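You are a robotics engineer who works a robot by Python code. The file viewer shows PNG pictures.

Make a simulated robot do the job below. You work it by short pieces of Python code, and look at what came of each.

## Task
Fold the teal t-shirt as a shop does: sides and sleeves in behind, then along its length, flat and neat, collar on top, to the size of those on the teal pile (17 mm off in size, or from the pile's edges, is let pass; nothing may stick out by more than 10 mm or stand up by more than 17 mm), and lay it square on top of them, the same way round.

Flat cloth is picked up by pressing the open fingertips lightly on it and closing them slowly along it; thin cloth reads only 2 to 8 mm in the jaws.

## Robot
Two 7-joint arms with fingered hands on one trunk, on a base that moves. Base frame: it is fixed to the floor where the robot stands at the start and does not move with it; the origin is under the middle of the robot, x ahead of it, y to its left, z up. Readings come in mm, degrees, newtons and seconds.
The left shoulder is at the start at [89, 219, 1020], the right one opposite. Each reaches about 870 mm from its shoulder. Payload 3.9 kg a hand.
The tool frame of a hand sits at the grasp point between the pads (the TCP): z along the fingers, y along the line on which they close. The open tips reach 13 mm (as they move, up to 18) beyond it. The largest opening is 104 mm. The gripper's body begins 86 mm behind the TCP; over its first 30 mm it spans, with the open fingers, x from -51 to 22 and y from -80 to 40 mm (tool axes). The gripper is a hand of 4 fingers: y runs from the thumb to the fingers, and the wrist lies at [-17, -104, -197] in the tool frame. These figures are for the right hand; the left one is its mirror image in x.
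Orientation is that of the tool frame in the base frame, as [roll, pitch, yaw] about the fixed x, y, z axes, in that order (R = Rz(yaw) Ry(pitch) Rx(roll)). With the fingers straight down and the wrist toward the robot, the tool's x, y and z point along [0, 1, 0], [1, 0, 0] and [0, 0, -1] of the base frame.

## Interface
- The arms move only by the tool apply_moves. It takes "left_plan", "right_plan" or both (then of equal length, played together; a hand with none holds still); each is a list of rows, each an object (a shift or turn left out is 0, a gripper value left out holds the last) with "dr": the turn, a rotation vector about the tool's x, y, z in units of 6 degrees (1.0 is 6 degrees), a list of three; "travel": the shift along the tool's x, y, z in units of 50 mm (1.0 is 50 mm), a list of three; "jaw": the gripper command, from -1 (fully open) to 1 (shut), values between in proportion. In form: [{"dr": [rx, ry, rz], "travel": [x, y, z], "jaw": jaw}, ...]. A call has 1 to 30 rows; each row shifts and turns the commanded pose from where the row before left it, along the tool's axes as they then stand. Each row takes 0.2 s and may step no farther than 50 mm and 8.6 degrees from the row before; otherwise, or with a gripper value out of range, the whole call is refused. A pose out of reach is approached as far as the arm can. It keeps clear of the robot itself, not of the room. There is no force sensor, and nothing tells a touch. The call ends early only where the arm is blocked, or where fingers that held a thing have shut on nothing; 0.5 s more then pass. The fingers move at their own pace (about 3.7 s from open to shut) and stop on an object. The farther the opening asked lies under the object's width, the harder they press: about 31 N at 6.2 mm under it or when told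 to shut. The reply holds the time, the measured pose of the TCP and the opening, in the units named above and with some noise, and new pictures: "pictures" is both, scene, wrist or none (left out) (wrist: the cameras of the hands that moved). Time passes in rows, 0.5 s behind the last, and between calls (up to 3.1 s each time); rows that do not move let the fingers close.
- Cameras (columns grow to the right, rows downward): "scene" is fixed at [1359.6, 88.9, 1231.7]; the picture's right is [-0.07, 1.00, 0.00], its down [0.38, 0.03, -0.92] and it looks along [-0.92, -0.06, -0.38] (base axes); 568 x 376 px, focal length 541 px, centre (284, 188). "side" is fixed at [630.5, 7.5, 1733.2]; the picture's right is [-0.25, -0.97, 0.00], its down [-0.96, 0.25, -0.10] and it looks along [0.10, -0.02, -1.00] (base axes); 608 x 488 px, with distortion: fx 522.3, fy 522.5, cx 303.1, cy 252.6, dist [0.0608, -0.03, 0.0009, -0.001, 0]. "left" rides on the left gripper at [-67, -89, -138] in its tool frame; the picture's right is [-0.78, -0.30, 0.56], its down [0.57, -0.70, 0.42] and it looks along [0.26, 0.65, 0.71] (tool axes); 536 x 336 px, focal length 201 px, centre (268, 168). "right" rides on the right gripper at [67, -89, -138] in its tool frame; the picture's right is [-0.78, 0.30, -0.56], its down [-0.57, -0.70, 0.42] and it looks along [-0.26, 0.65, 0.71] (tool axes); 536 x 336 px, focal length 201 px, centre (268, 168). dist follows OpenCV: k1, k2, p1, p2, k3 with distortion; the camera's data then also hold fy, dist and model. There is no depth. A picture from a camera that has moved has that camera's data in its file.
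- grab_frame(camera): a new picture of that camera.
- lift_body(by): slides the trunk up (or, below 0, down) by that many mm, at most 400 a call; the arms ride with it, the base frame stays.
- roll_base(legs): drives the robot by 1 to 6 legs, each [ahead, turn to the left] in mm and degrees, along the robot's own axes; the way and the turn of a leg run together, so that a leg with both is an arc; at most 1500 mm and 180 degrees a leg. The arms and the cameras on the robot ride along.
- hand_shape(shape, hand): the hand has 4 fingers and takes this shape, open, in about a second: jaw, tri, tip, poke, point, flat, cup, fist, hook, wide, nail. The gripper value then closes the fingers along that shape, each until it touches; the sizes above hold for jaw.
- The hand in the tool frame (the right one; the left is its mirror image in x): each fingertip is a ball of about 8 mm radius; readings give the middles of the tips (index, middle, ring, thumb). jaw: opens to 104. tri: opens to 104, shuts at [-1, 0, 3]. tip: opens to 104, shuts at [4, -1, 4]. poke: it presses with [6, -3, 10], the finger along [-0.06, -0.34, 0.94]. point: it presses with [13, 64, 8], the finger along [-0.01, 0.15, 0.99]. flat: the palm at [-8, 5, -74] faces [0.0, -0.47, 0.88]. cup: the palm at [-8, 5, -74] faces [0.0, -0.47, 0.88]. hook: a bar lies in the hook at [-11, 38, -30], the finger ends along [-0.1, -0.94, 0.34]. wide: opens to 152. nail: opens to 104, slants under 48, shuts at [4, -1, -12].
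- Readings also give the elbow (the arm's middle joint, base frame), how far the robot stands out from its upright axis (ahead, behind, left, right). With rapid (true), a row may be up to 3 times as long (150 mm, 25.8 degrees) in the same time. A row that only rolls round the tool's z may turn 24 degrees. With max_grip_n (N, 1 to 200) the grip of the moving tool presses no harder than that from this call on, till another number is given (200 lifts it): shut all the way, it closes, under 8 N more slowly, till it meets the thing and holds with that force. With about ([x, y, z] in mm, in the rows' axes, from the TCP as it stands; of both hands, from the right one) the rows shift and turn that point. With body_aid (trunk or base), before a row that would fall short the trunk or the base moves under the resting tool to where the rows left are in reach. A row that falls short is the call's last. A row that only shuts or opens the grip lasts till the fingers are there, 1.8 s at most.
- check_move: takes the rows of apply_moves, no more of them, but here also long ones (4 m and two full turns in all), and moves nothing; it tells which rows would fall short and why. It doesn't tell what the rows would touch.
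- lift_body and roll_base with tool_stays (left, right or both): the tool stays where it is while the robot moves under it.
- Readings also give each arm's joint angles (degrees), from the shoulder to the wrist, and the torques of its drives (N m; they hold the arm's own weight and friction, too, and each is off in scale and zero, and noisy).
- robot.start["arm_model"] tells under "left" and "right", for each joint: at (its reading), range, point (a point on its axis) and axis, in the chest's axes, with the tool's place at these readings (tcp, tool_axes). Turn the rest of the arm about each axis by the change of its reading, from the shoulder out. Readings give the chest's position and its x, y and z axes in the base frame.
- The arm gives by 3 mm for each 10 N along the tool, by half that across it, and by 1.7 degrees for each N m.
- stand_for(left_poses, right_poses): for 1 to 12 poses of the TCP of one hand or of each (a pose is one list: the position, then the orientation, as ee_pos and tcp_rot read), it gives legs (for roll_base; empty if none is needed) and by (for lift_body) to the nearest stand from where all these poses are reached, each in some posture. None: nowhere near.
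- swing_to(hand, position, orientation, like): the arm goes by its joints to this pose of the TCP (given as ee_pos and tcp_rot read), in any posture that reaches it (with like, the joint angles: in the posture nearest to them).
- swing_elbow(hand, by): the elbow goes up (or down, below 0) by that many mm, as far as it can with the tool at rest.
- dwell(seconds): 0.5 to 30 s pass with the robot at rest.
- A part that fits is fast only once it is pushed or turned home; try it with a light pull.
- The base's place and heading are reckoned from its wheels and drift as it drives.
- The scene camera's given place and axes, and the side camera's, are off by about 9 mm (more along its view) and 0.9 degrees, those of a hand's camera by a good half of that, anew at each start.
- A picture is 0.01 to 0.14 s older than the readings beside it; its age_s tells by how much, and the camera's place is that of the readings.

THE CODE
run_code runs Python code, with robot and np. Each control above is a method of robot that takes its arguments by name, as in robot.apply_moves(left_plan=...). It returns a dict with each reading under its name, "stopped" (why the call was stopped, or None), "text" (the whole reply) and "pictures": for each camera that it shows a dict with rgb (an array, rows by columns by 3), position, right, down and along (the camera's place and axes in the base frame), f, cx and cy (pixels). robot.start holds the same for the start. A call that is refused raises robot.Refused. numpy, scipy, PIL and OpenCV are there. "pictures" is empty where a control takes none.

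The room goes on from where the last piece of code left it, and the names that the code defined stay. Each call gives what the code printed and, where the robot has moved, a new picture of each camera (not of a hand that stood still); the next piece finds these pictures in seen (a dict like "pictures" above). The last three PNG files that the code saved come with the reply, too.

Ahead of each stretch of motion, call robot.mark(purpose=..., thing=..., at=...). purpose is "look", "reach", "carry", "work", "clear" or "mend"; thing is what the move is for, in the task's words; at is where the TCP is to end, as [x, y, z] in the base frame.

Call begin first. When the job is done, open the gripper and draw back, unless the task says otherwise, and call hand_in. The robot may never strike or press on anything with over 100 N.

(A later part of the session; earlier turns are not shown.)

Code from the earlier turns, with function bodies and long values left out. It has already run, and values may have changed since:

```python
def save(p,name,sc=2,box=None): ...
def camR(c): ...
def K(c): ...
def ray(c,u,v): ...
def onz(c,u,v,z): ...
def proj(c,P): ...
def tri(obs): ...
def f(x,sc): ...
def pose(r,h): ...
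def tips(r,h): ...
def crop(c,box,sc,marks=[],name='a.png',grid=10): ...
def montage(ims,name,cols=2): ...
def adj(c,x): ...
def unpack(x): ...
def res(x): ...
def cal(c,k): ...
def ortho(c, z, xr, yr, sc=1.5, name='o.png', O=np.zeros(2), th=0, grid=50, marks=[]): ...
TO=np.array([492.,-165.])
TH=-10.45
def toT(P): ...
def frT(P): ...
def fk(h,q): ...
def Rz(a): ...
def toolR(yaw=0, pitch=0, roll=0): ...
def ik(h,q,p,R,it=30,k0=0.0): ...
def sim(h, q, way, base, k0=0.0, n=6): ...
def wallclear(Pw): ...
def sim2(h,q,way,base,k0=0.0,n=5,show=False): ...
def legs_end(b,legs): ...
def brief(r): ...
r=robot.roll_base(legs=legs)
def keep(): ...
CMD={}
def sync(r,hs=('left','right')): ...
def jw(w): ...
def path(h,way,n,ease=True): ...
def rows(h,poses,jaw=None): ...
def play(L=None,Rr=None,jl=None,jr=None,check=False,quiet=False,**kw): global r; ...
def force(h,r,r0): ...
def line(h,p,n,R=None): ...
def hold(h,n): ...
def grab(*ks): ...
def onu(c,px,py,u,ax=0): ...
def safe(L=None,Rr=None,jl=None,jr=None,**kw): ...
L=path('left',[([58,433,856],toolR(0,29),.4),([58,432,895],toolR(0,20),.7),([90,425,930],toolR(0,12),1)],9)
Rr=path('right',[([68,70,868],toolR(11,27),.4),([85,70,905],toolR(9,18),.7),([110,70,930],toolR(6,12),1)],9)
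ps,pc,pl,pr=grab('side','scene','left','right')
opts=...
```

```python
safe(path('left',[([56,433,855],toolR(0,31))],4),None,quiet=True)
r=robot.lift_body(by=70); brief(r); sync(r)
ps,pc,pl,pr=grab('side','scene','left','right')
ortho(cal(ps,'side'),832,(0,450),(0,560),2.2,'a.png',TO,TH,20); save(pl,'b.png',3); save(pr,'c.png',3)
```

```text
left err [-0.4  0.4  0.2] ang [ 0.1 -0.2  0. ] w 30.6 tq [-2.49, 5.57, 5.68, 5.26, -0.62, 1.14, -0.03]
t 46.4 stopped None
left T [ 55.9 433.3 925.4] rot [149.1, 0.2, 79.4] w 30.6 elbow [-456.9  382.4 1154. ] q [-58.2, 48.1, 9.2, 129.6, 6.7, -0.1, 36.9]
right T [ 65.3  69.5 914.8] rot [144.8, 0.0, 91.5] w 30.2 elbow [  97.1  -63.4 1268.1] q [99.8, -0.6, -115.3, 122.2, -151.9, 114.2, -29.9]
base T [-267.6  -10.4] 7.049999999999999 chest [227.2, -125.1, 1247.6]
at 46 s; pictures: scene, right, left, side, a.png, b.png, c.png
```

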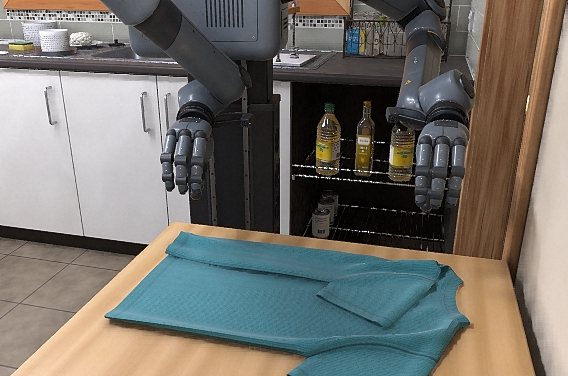

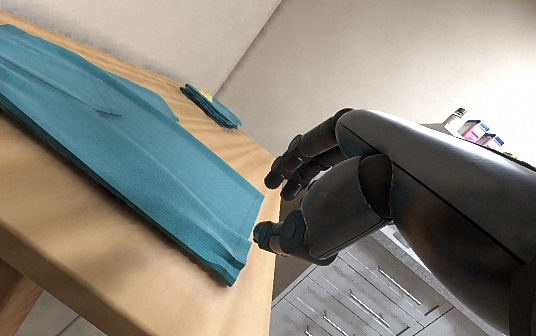

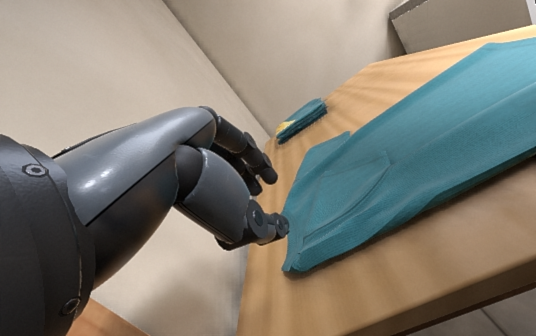

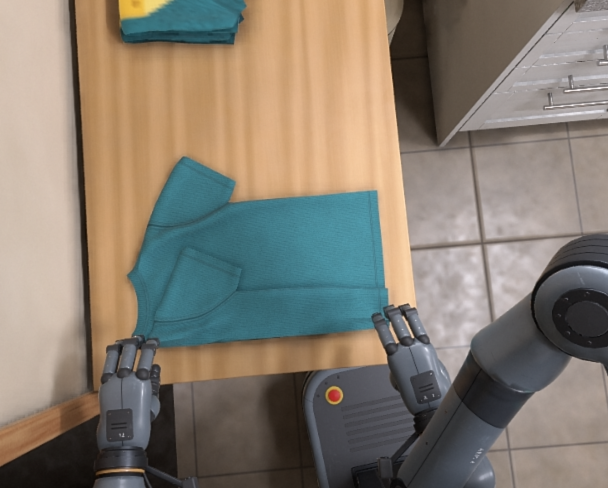

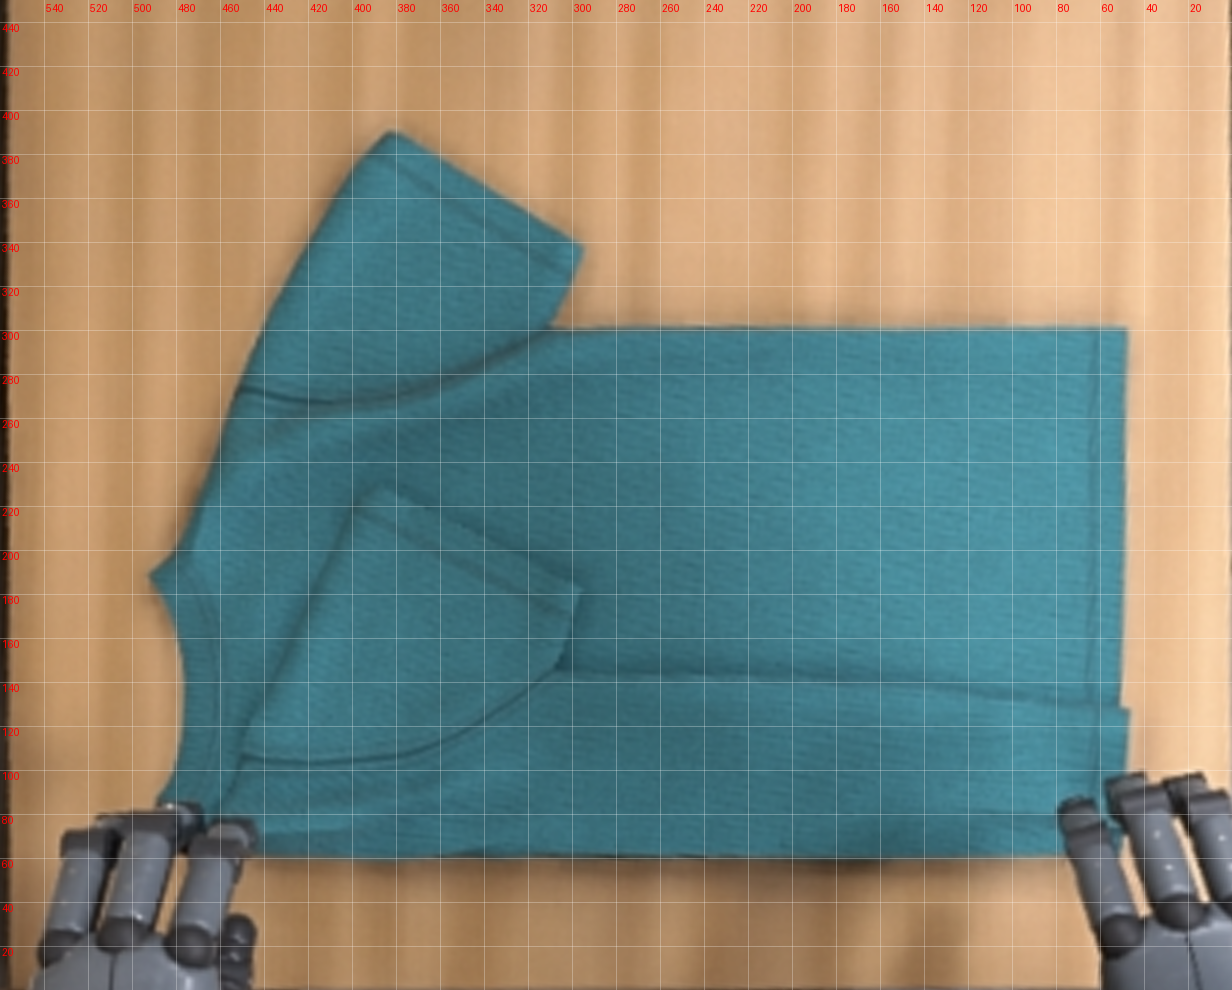

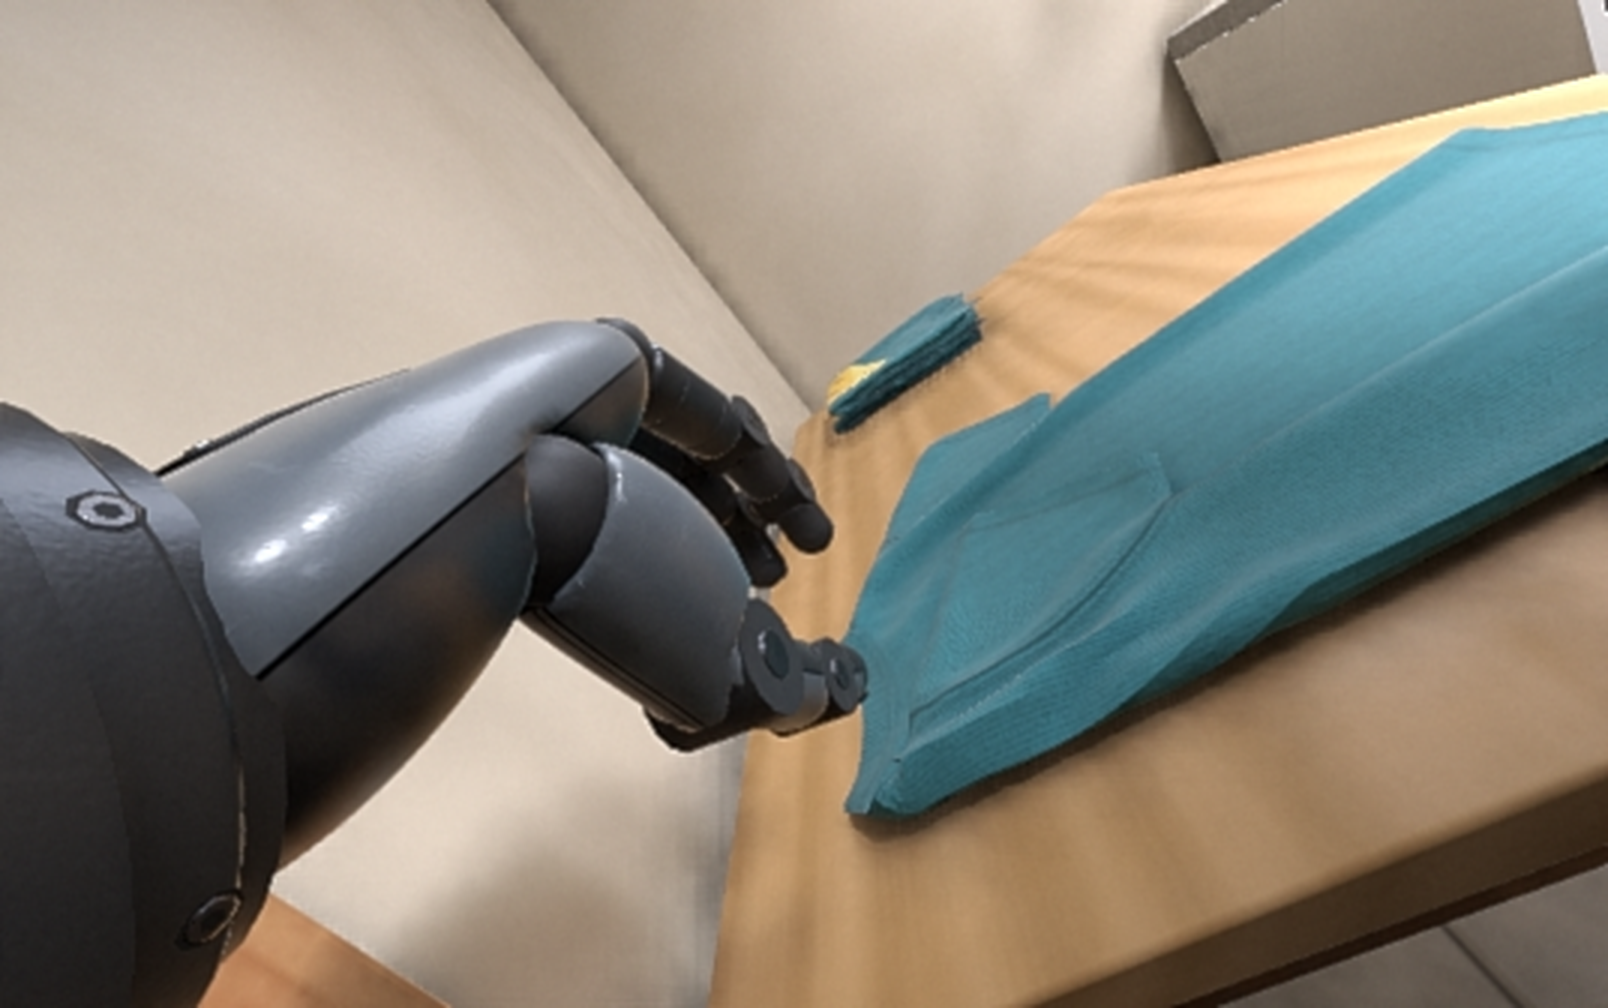

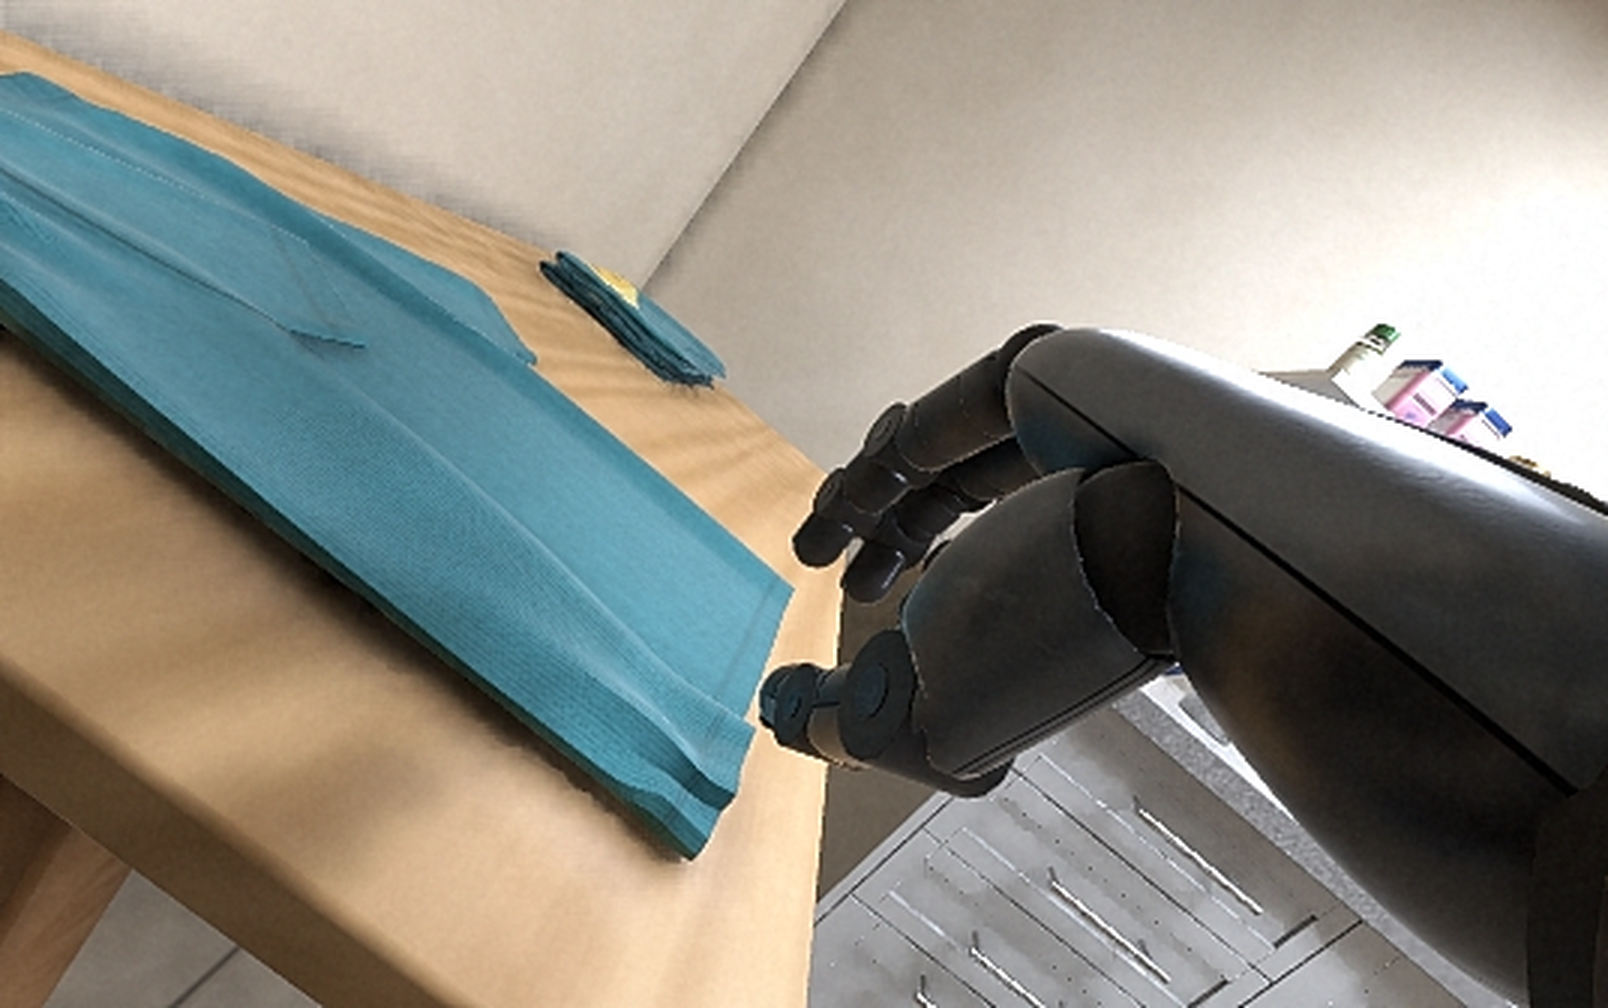

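```python
P6=dict(side=ps,scene=pc,left=pl,right=pr); C6={k:cal(v,k) for k,v in P6.items()}
crop(pc,(90,220,480,376),4.5,[],'a.png',10)
crop(ps,(110,145,410,355),5.5,[],'b.png',10)
montage([crop(pr,(170,180,270,295),7,[],None),crop(pl,(270,190,390,290),7,[],None)],'c.png')
```

```text
at 46 s; pictures: a.png, b.png, c.png
```

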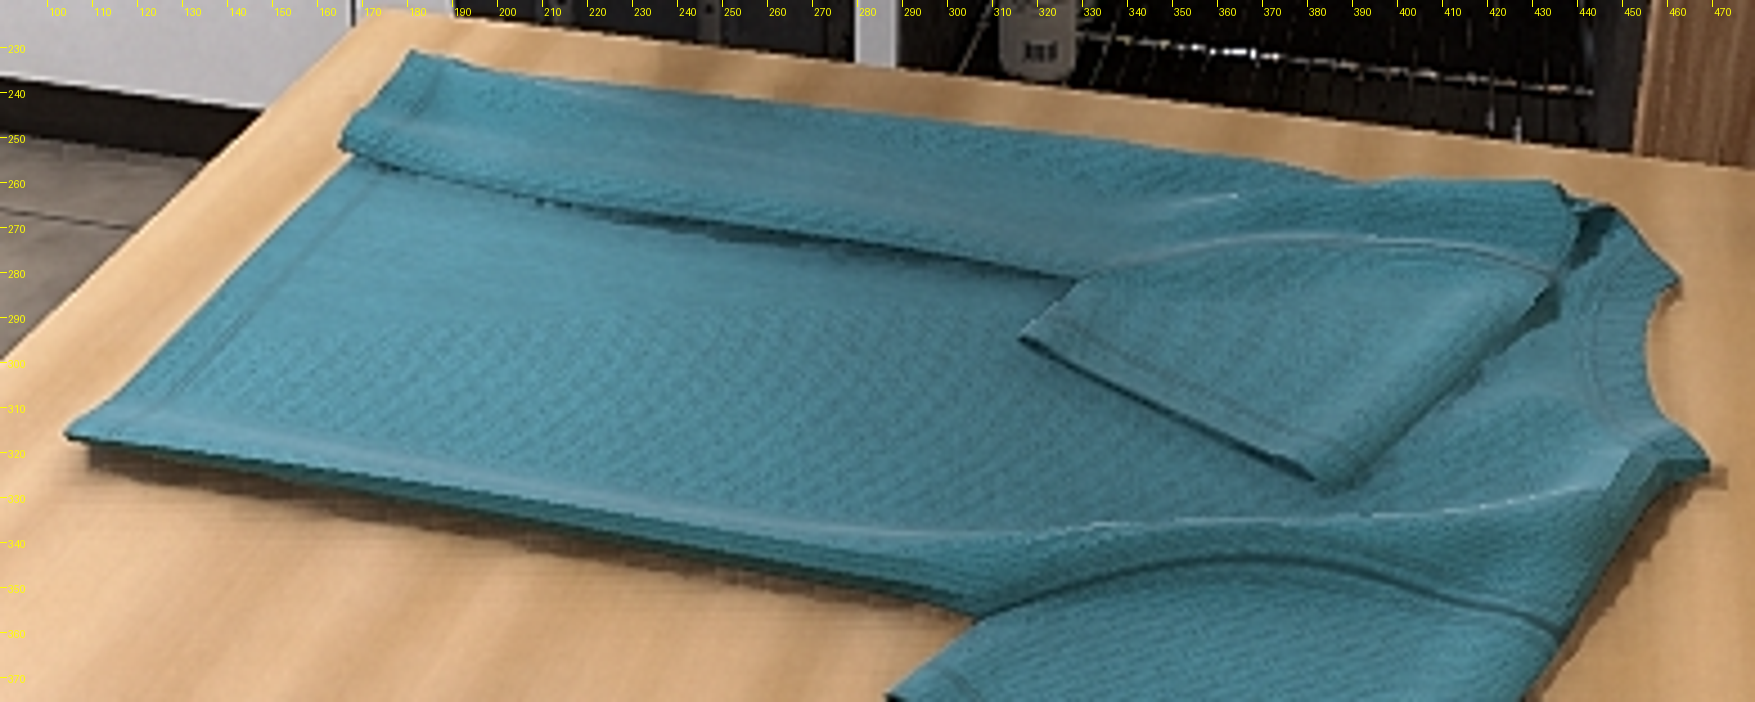

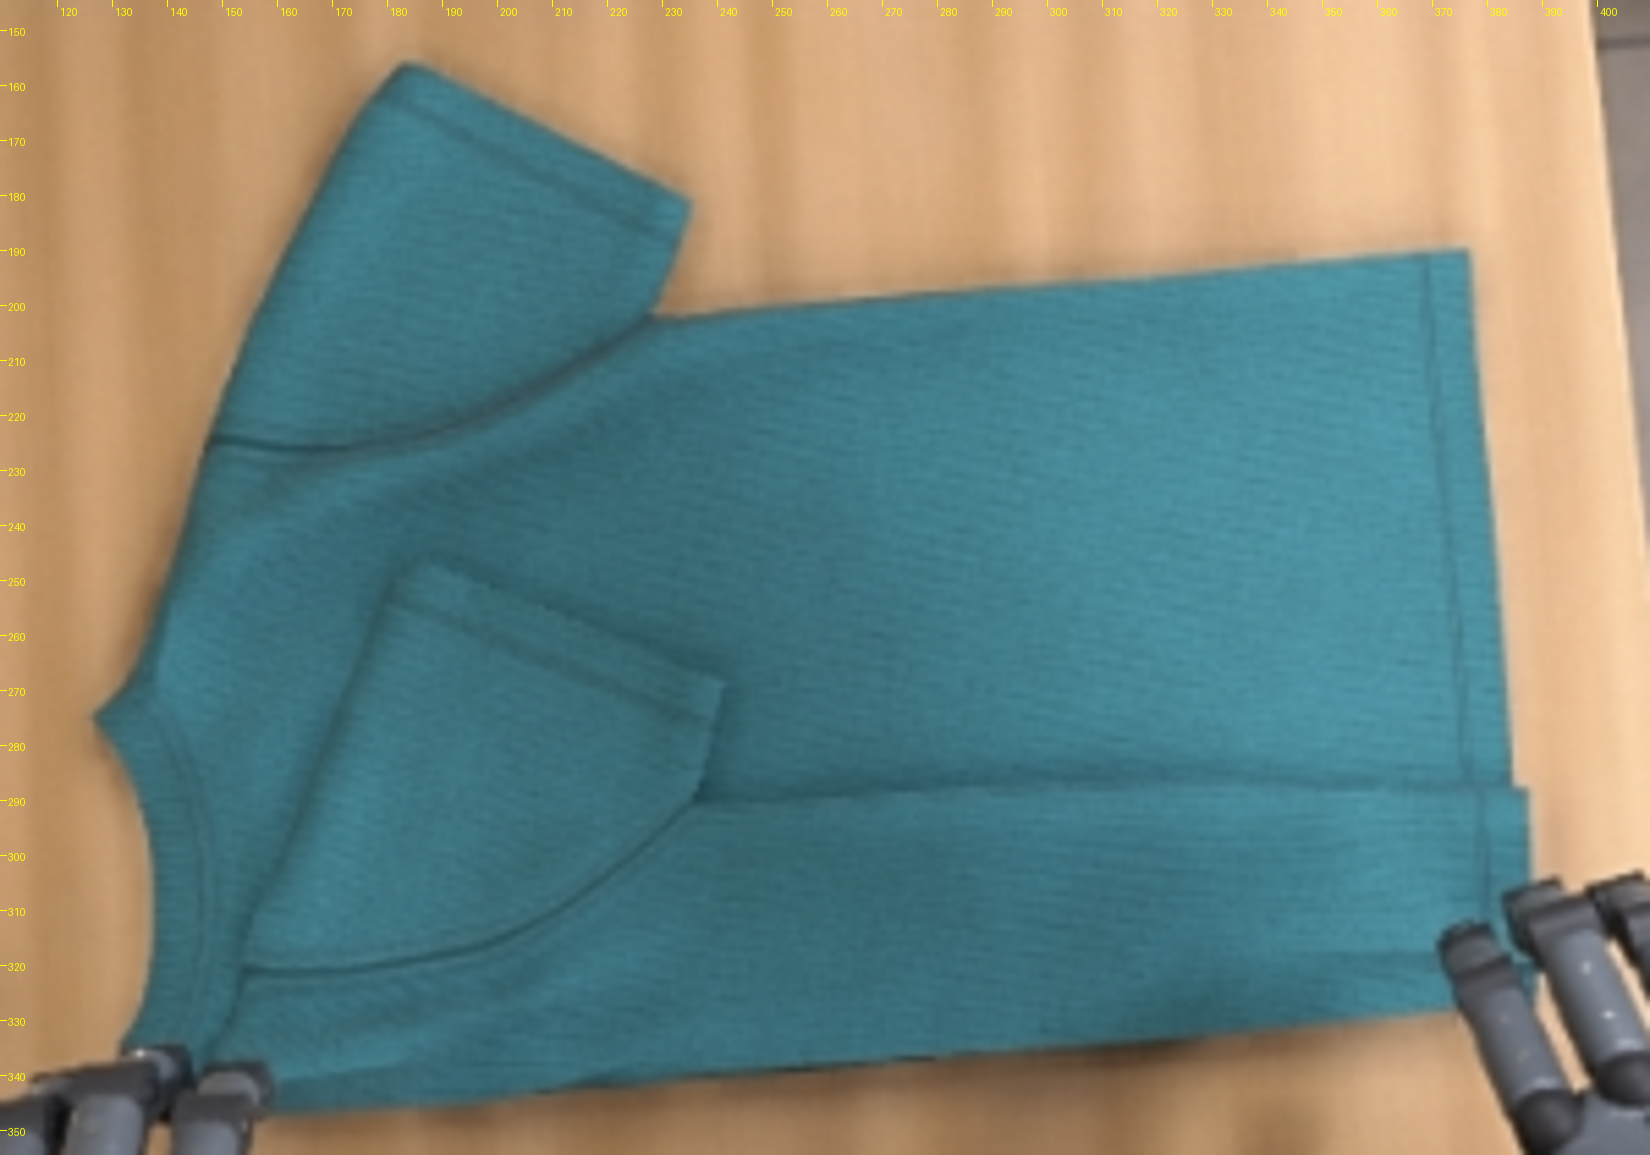

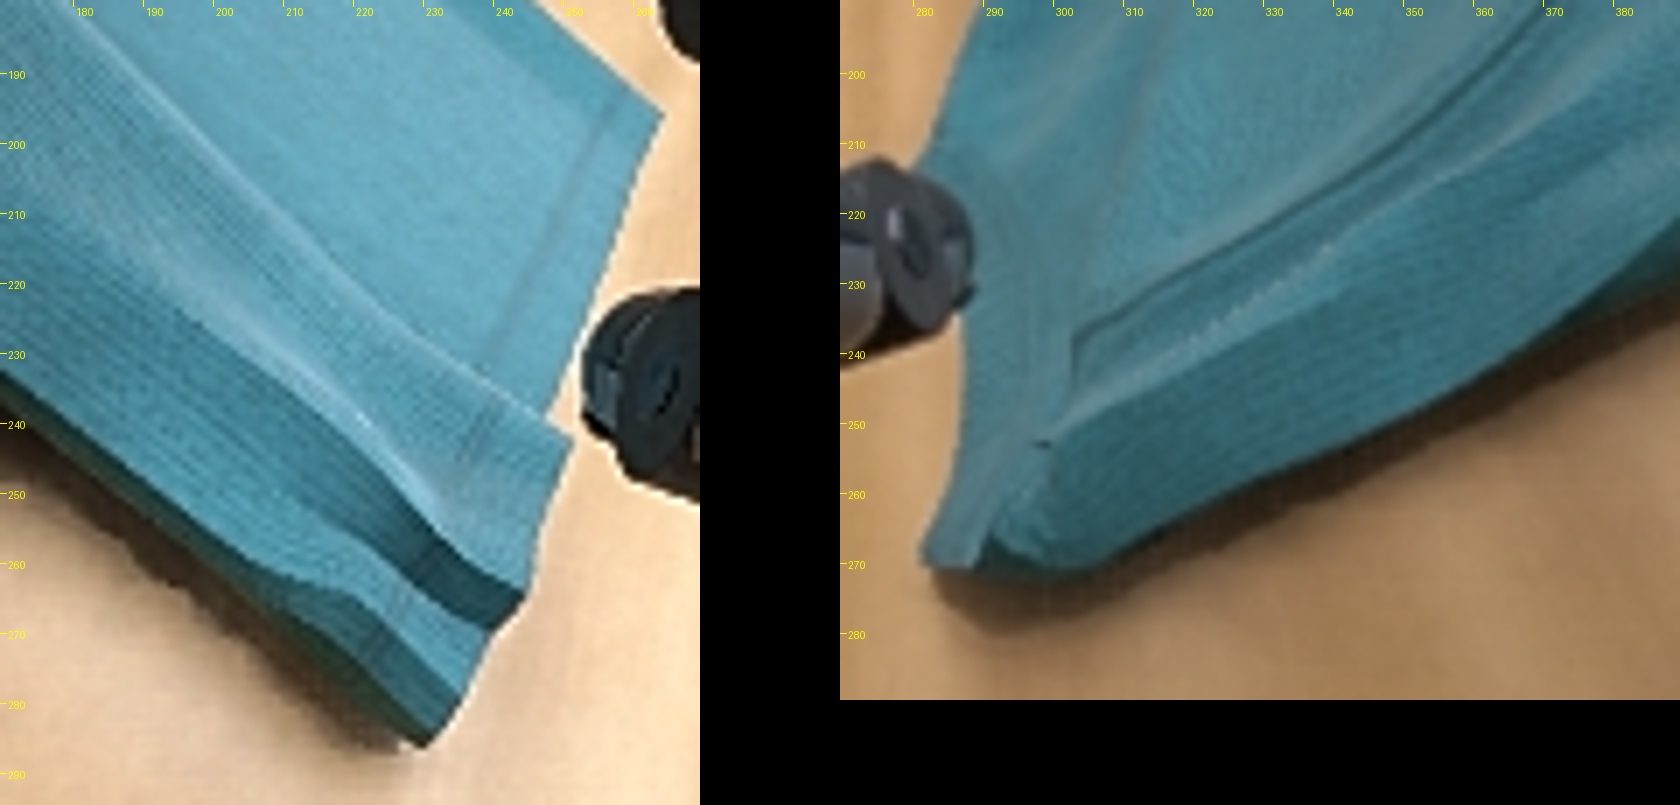

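```python
def tris(Cs,d):
    out={}
    for n,ob in d.items():
        P,rr=tri([(Cs[k],*uv) for k,uv in ob.items()]); out[n]=toT(P); print(n,toT(P),rr)
    return out
_=tris(C6,dict(farhem=dict(side=(376.5,189.5),scene=(103.7,316),right=(264.5,196)),
flaphem=dict(side=(387.3,287.7),scene=(164.7,252.3),right=(251.5,242.5)),
flaphump=dict(scene=(180.7,230.5),right=(244.5,264.5)),
neckfar=dict(side=(126.3,275),scene=(469.5,322.5)),
necknear=dict(scene=(463,281.5),left=(281,269)),
cufflow=dict(side=(241.5,268.5),scene=(315.7,294.5),right=(121,115)),
pit1=dict(side=(235.5,290),scene=(329,281.5),left=(389.5,165)),
sh1=dict(side=(153.5,321),scene=(435,280.5),left=(303,238)),
sh2=dict(side=(147.5,224.5),scene=(436,361)),
pit2=dict(side=(228,202),scene=(308,356)),
cuff2=dict(side=(235.5,181),scene=(286,374),right=(178.5,120)),
tip1=dict(side=(186,246),scene=(383,328)),
shfold=dict(scene=(435.5,260.5),left=(298,252.5)),
))
print(toT(onz(C6['right'],230,286.5,826)),toT(onz(C6['right'],230,286.5,832)))
```

```text
farhem [300.2  46.  832.8] [array([1.2, 0.7]), array([-2.2, -0.5]), array([-1.9, -1. ])]
flaphem [128.2  46.3 834.2] [array([ 0.4, -0.1]), array([-1.2, -1. ]), array([-2.4, -0.3])]
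flaphump [ 74.2  50.2 845.3] [array([-0.4, -0.3]), array([-0.9, -0.1])]
neckfar [188.9 493.7 828.8] [array([ 0.1, -0. ]), array([ 0.1, -0. ])]
necknear [ 82.3 492.3 825.5] [array([ 1. , -0.4]), array([ 1.2, -0.3])]
cufflow [184.  294.4 833.2] [array([ 0.3, -0.8]), array([-1.4, -0.1]), array([-2.5, -1.2])]
pit1 [145.9 310.5 830.4] [array([-1.2,  0.5]), array([2. , 1.8]), array([ 3.2, -3.3])]
sh1 [104.8 451.9 832.3] [array([-0.7,  0.9]), array([0.3, 0.6]), array([ 0.9, -1.3])]
sh2 [274.1 453.  828.3] [array([ 0.1, -0. ]), array([ 0.1, -0. ])]
pit2 [302.4 311.1 827.6] [array([-0.2,  0.1]), array([-0.3,  0. ])]
cuff2 [340.3 292.5 830.1] [array([ 1.1, -1.1]), array([-2.4, -0.5]), array([-2.4, -1.2])]
tip1 [230.3 389.2 829.8] [array([-0.4,  0.1]), array([-0.5,  0. ])]
shfold [ 68.9 452.7 846.6] [array([ 1.4, -0.4]), array([ 1.9, -0.6])]
[ 63.4  48.8 826. ] [ 57.   51.2 832. ]
at 46 s; pictures: none, as the robot has not moved
```

```python
L=path('left',[([110,330,905],toolR(0,12)),([141,252,860],toolR(0,2))],10)
for wp in ([([100,70,912],toolR(10,22)),([128,78,860],toolR(8,2))],[([110,70,912],toolR(10,28)),([135,74,890],toolR(8,12)),([128,78,860],toolR(8,2))]):
    Rr=path('right',wp,10)
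    play(L,Rr,check=True)
```

```text
max step {'left_plan': (26, np.float64(4.3)), 'right_plan': (12, np.float64(4.3))}
every row is in reach
left fingertips at the last pose, as now bent (base frame): [[697.0, 44.0, 857.0], [700.0, 64.0, 857.0], [705.0, 83.0, 861.0], [653.0, 61.0, 857.0]]
right fingertips at the last pose, as now bent (base frame): [[656.0, -104.0, 857.0], [655.0, -124.0, 857.0], [654.0, -144.0, 861.0], [608.0, -111.0, 857.0]]
max step {'left_plan': (26, np.float64(4.3)), 'right_plan': (16, np.float64(6.6))}
every row is in reach
left fingertips at the last pose, as now bent (base frame): [[697.0, 44.0, 857.0], [700.0, 64.0, 857.0], [705.0, 83.0, 861.0], [653.0, 61.0, 857.0]]
right fingertips at the last pose, as now bent (base frame): [[656.0, -104.0, 857.0], [655.0, -124.0, 857.0], [654.0, -144.0, 861.0], [608.0, -111.0, 857.0]]
at 46 s; pictures: scene, side
```

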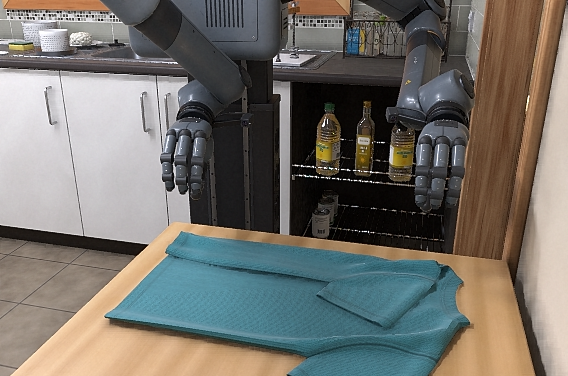

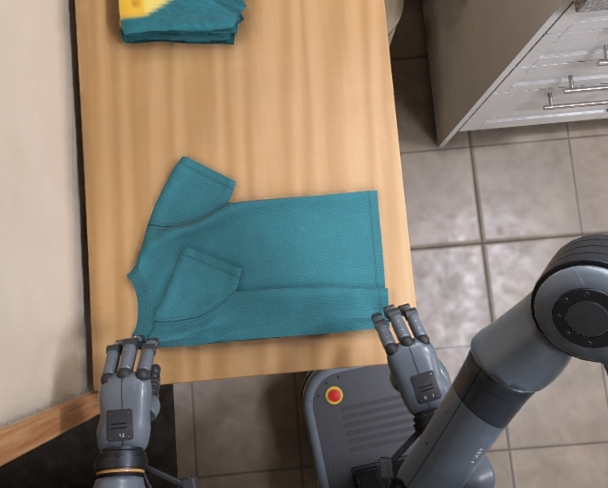

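```python
robot.mark(purpose='work',thing='teal t-shirt: smooth the first side fold outward',at=frT([141,250,839]).tolist())
L=path('left',[([112,320,905],toolR(0,12),.45),([141,250,862],toolR(0,-1.5),.8),([141,250,836.5],toolR(0,-1.5),1)],14)
Rr=path('right',[([102,70,912],toolR(9,22),.35),([128,78,862],toolR(5,-1.5),.8),([128,78,836.5],toolR(5,-1.5),1)],14)
safe(L,Rr,jw(55),jw(50))
print(r['left_fingertips'],r['right_fingertips'])
pl,pr=grab('left','right')
montage([crop(pl,(190,100,420,320),4,[],None),crop(pr,(130,100,360,320),4,[],None)],'a.png')
```

```text
t 49.6 stopped None
left T [140.3 249.5 836.9] rot [-178.5, -0.1, 79.5] w 54.0 elbow [-267.7  425.4 1047. ] q [-8.9, 49.3, -33.8, 127.8, 8.1, -61.6, 45.9]
right T [128.2  78.3 838.3] rot [-178.5, 0.1, 84.5] w 48.6 elbow [ 132.2 -155.7 1290.9] q [97.5, 19.5, -113.5, 105.9, -131.1, 65.7, -52.7]
base T [-267.6  -10.4] 7.049999999999999 chest [226.7, -125.1, 1248.5]
left err [-0.7 -0.5  0.4] ang [-0.   0.1  0. ] w 54.0 tq [4.15, 5.5, 4.99, 6.7, -1.12, 0.77, 0.02]
right err [0.2 0.3 1.8] ang [ 0.  -0.1  0.1] w 48.6 tq [10.47, 3.34, 4.44, -0.76, -0.25, 0.13, 0.18]
[[-10.2, 35.0, 4.1], [11.0, 34.6, 4.0], [32.2, 35.1, -0.1], [0.5, -36.7, 3.3]] [[10.0, 32.5, 3.9], [-10.9, 33.6, 3.8], [-31.4, 32.8, 0.4], [0.2, -33.9, 2.8]]
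at 50 s; pictures: scene, right, left, side, a.png
```

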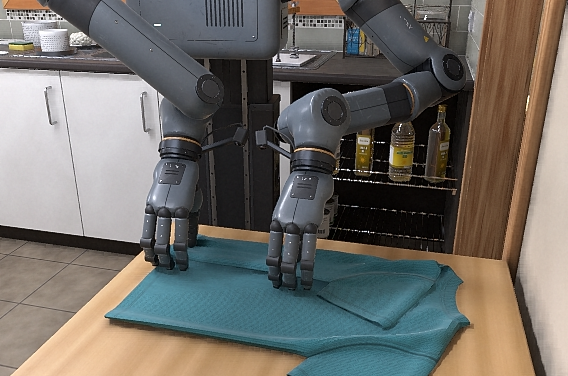

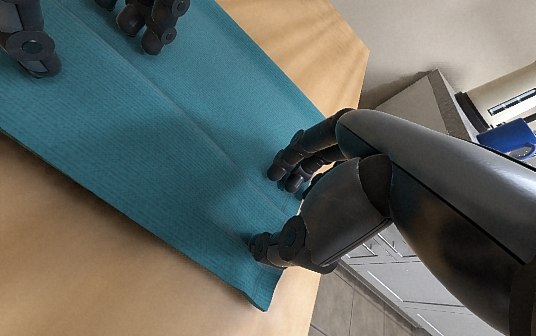

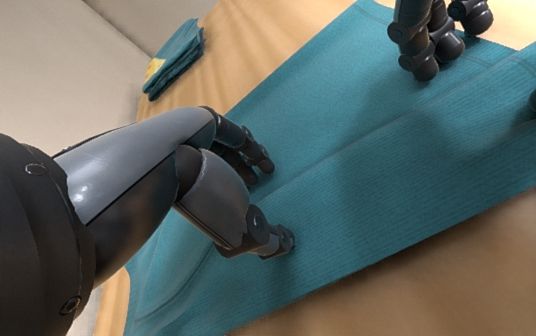

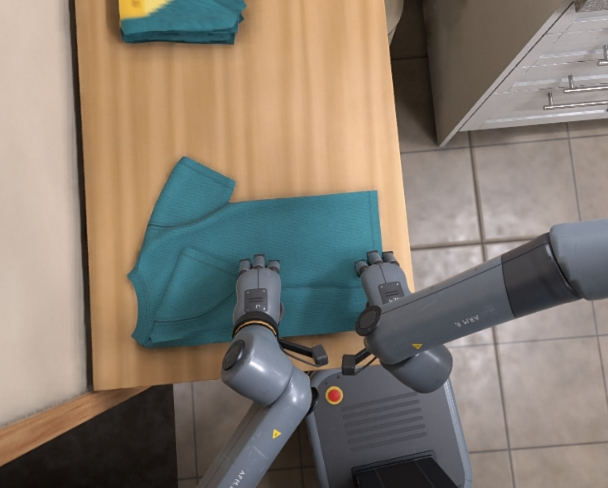

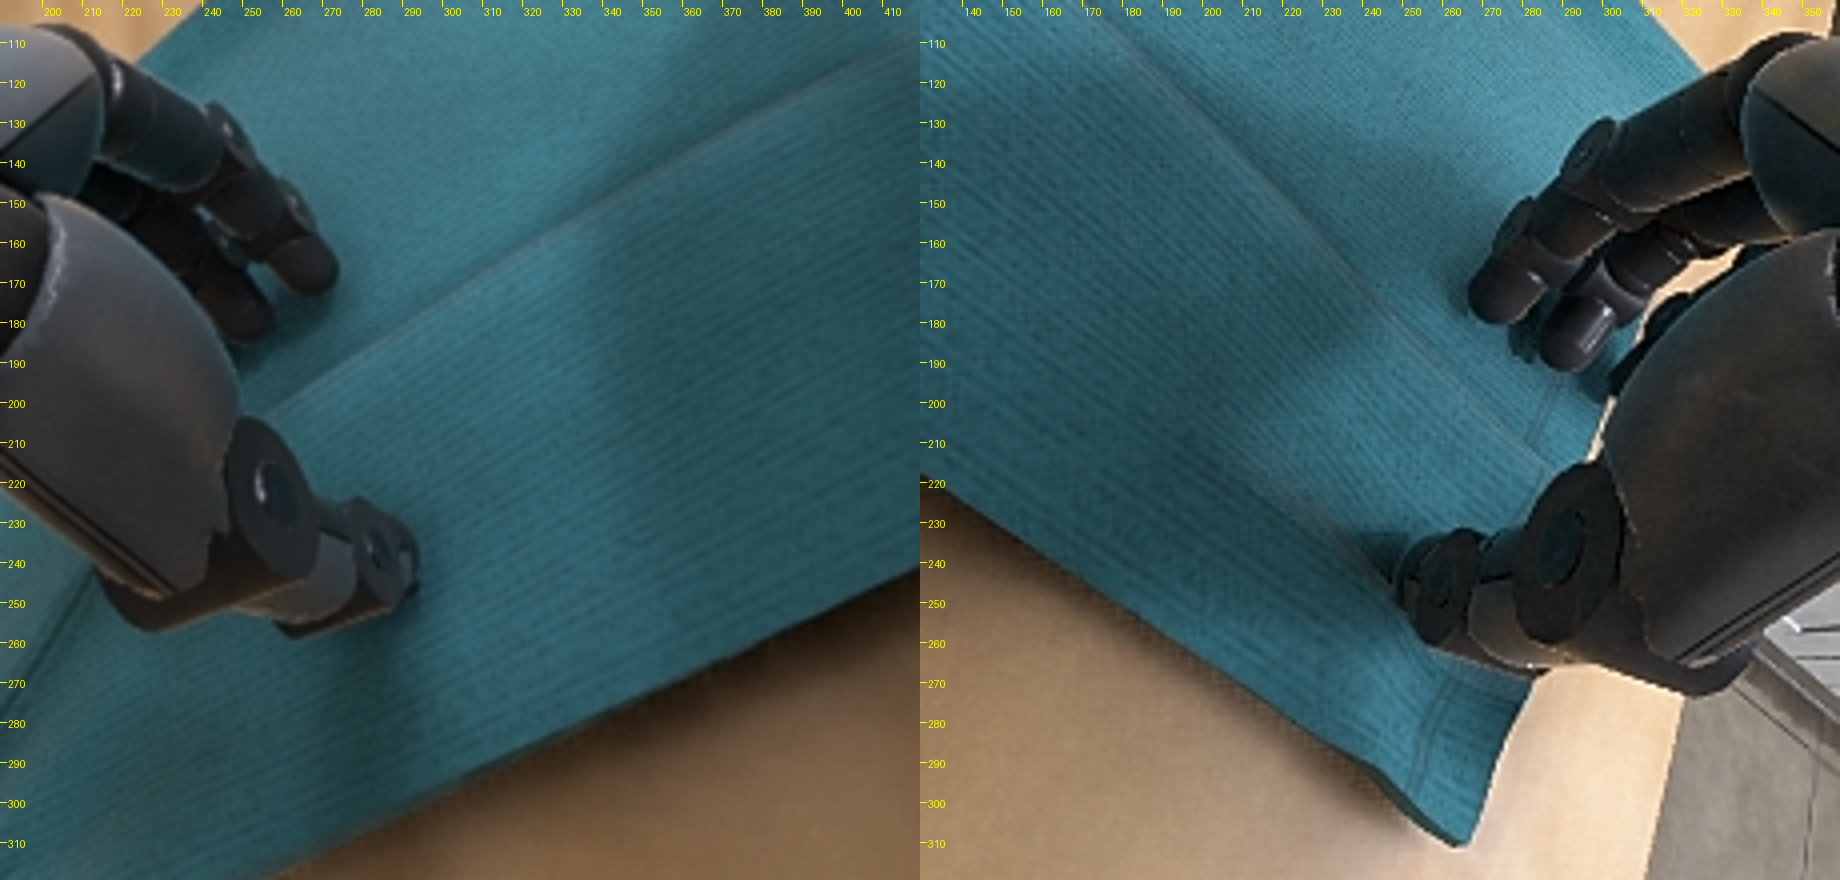

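```python
RL,RR=CMD['left'][1],CMD['right'][1]
L=[(np.array([141,250,834.3]),RL)]+[(np.array([141-14*k/6,250,834.3]),RL) for k in range(1,7)]
Rr=[(np.array([128,78,836.]),RR)]+[(np.array([128-10*k/6,78-.8*k/6,836.]),RR) for k in range(1,7)]
safe(L,Rr,[jw(55+28*k/6) for k in range(7)],[jw(50+20*k/6) for k in range(7)],quiet=True)
print(r['left_fingertips'],r['right_fingertips'])
ps,pc=grab('side','scene')
ortho(cal(ps,'side'),832,(0,450),(0,560),2.2,'a.png',TO,TH,20); crop(pc,(90,220,480,376),4.5,[],'b.png',10)
```

```text
left err [0.2 0.1 0.4] ang [-0.1  0.2  0. ] w 85.3 tq [4.37, 5.51, 4.74, 6.59, -0.95, 0.56, 0.0]
right err [-0.1  0.2  2. ] ang [-0.2 -0.1  0.2] w 64.4 tq [10.08, 3.83, 3.89, 0.15, 0.1, -0.01, 0.05]
[[-10.2, 48.5, 4.2], [11.4, 53.1, 4.0], [35.1, 48.9, 0.4], [-0.2, -50.8, 3.3]] [[9.4, 40.2, 4.7], [-10.5, 41.2, 4.4], [-33.0, 39.0, 0.1], [-0.9, -37.6, 2.6]]
at 52 s; pictures: scene, right, left, side, a.png, b.png
```

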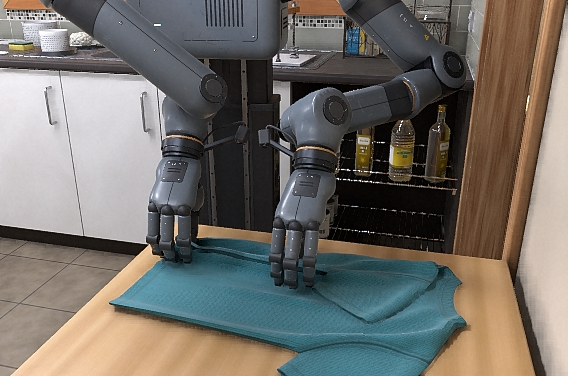

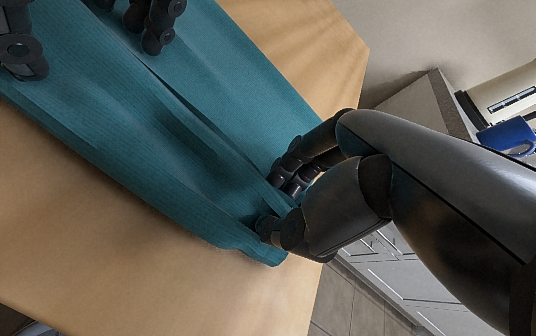

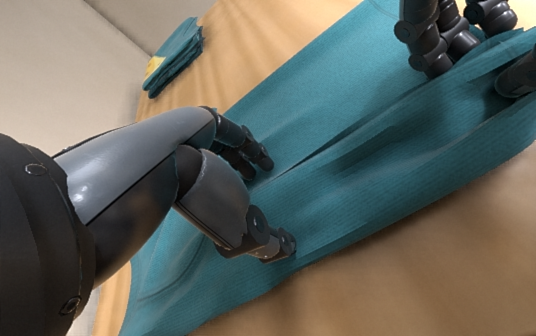

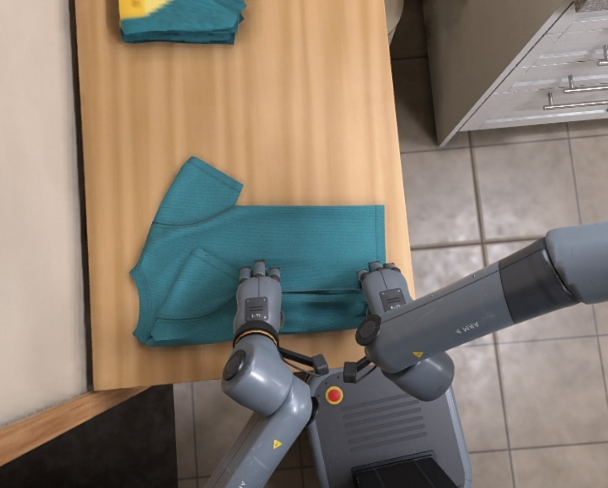

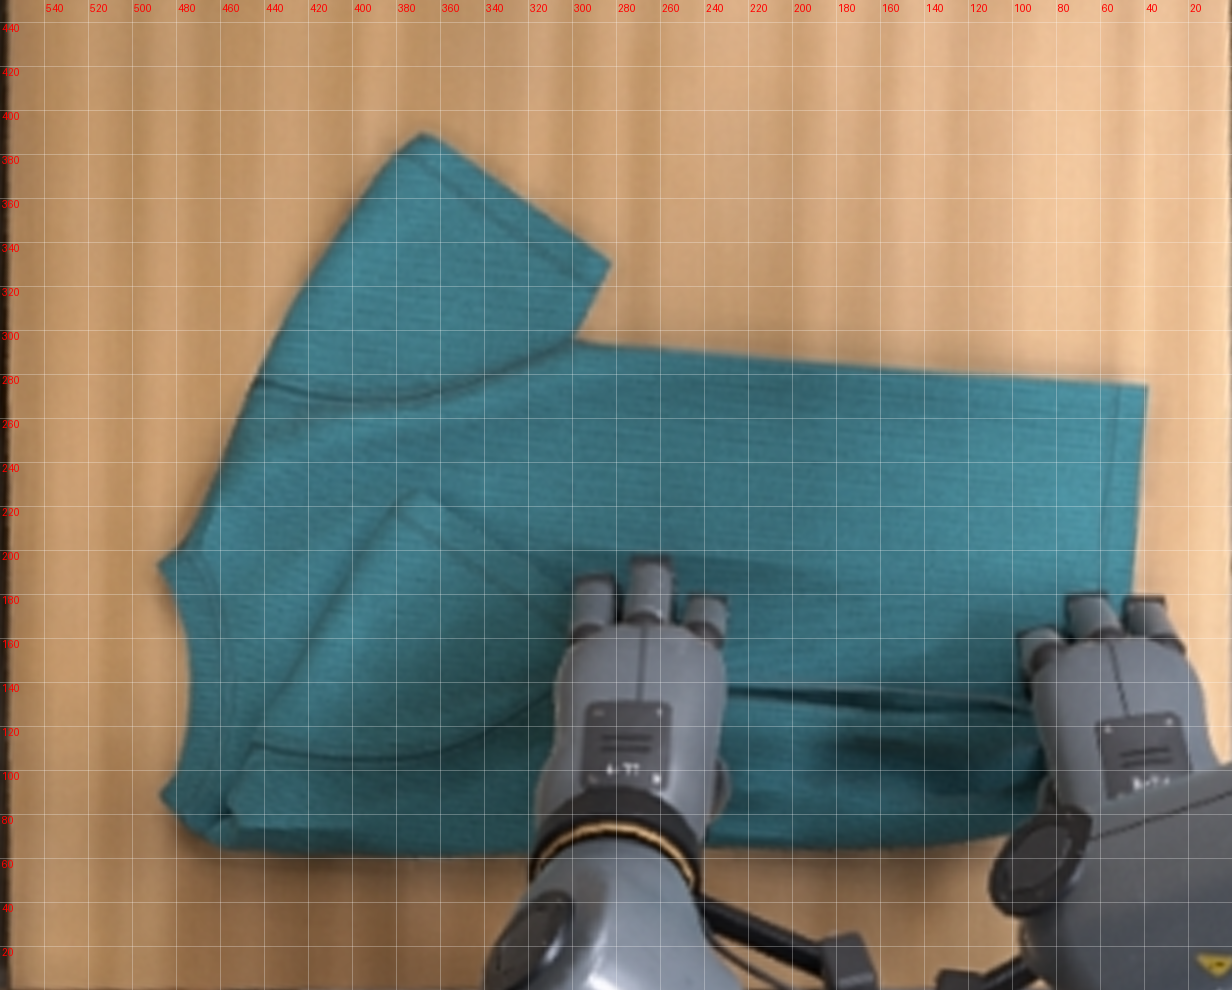

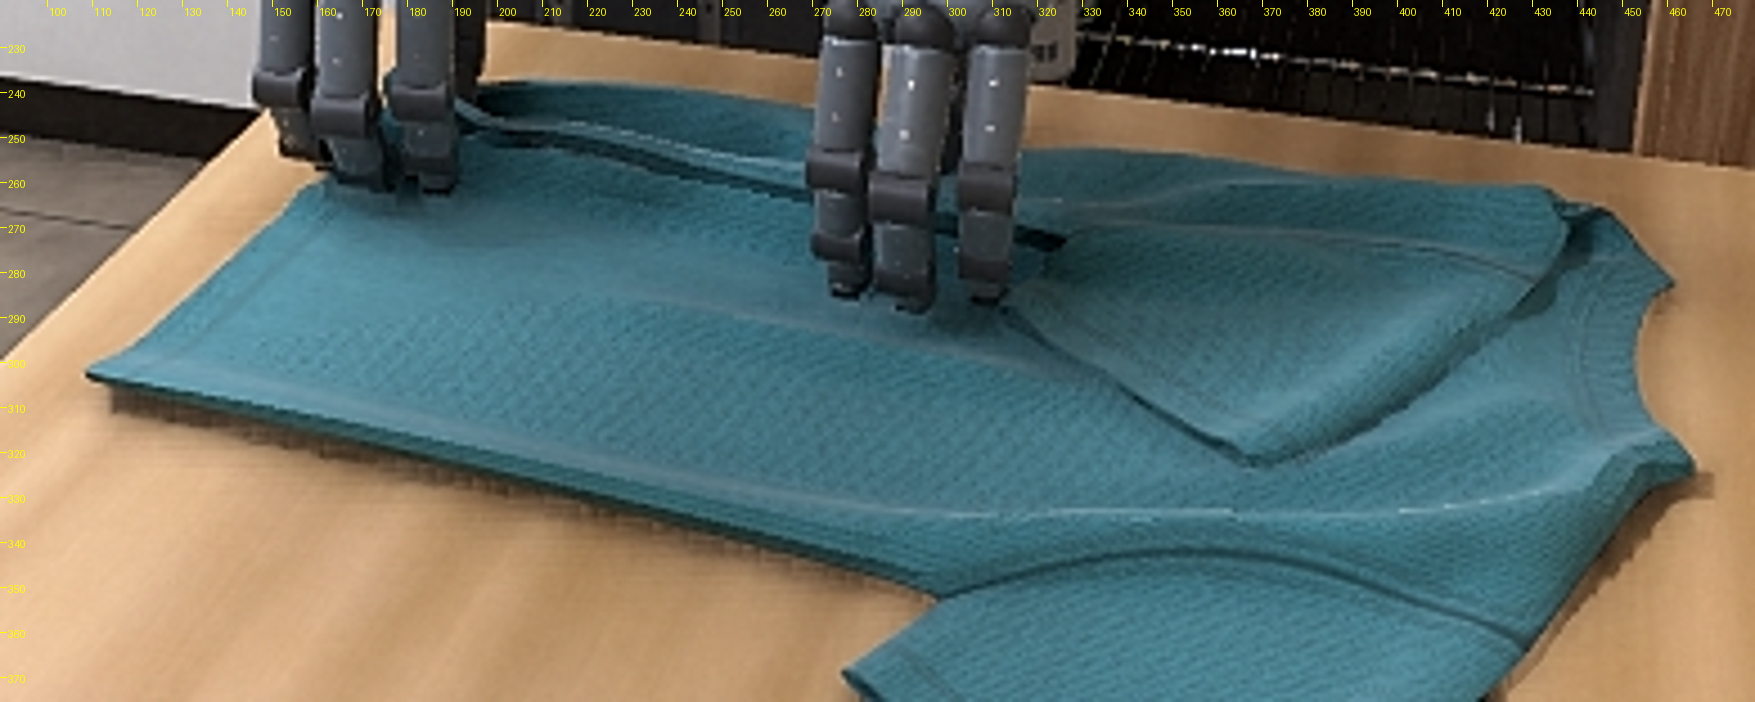

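```python
P7=keep()
crop(P7['right'],(0,0,340,300),5,[],'a.png',20); crop(P7['left'],(200,0,536,336),5,[],'b.png',20)
print(r['text'])
```

```text
time: 51.5
left_ee_pos: [662.5, 57.9, 834.7]
left_tcp_rot: [-178.6, -0.2, 79.5]
left_grip_width: 85.3
left_shape: jaw
left_fingertips: [[-10.2, 48.5, 4.2], [11.4, 53.1, 4.0], [35.1, 48.9, 0.4], [-0.2, -50.8, 3.3]]
left_joint angles: [-11.7, 49.9, -33.5, 129.3, 6.5, -60.7, 46.3]
left_joint torques: [4.37, 5.51, 4.74, 6.59, -0.95, 0.56, 0.0]
left_elbow: [293.1, 305.0, 1050.1]
right_ee_pos: [622.0, -110.3, 838.0]
right_tcp_rot: [-178.7, 0.1, 84.4]
right_grip_width: 64.4
right_shape: jaw
right_fingertips: [[9.4, 40.2, 4.7], [-10.5, 41.2, 4.4], [-33.0, 39.0, 0.1], [-0.9, -37.6, 2.6]]
right_joint angles: [97.5, 18.8, -113.4, 107.2, -131.6, 67.2, -51.0]
right_joint torques: [10.08, 3.83, 3.89, 0.15, 0.1, -0.01, 0.05]
right_elbow: [594.0, -338.9, 1290.0]
left joints allow a turn about the tool's z of: [240.0, -20.0]
right joints allow a turn about the tool's z of: [50.0, -160.0]
trunk travel left (down, up): [-701.0, 239.0]
robot x, y, heading: [227.0, -126.7, -3.4]
stands out: [500.0, 240.0, 510.0, 280.0]
chest position: [226.8, -125.0, 1248.5]
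chest axes: [[0.9981, -0.0617, 0.0002], [0.0617, 0.9981, -0.0001], [-0.0002, 0.0001, 1.0]]
at 52 s; pictures: a.png, b.png
```

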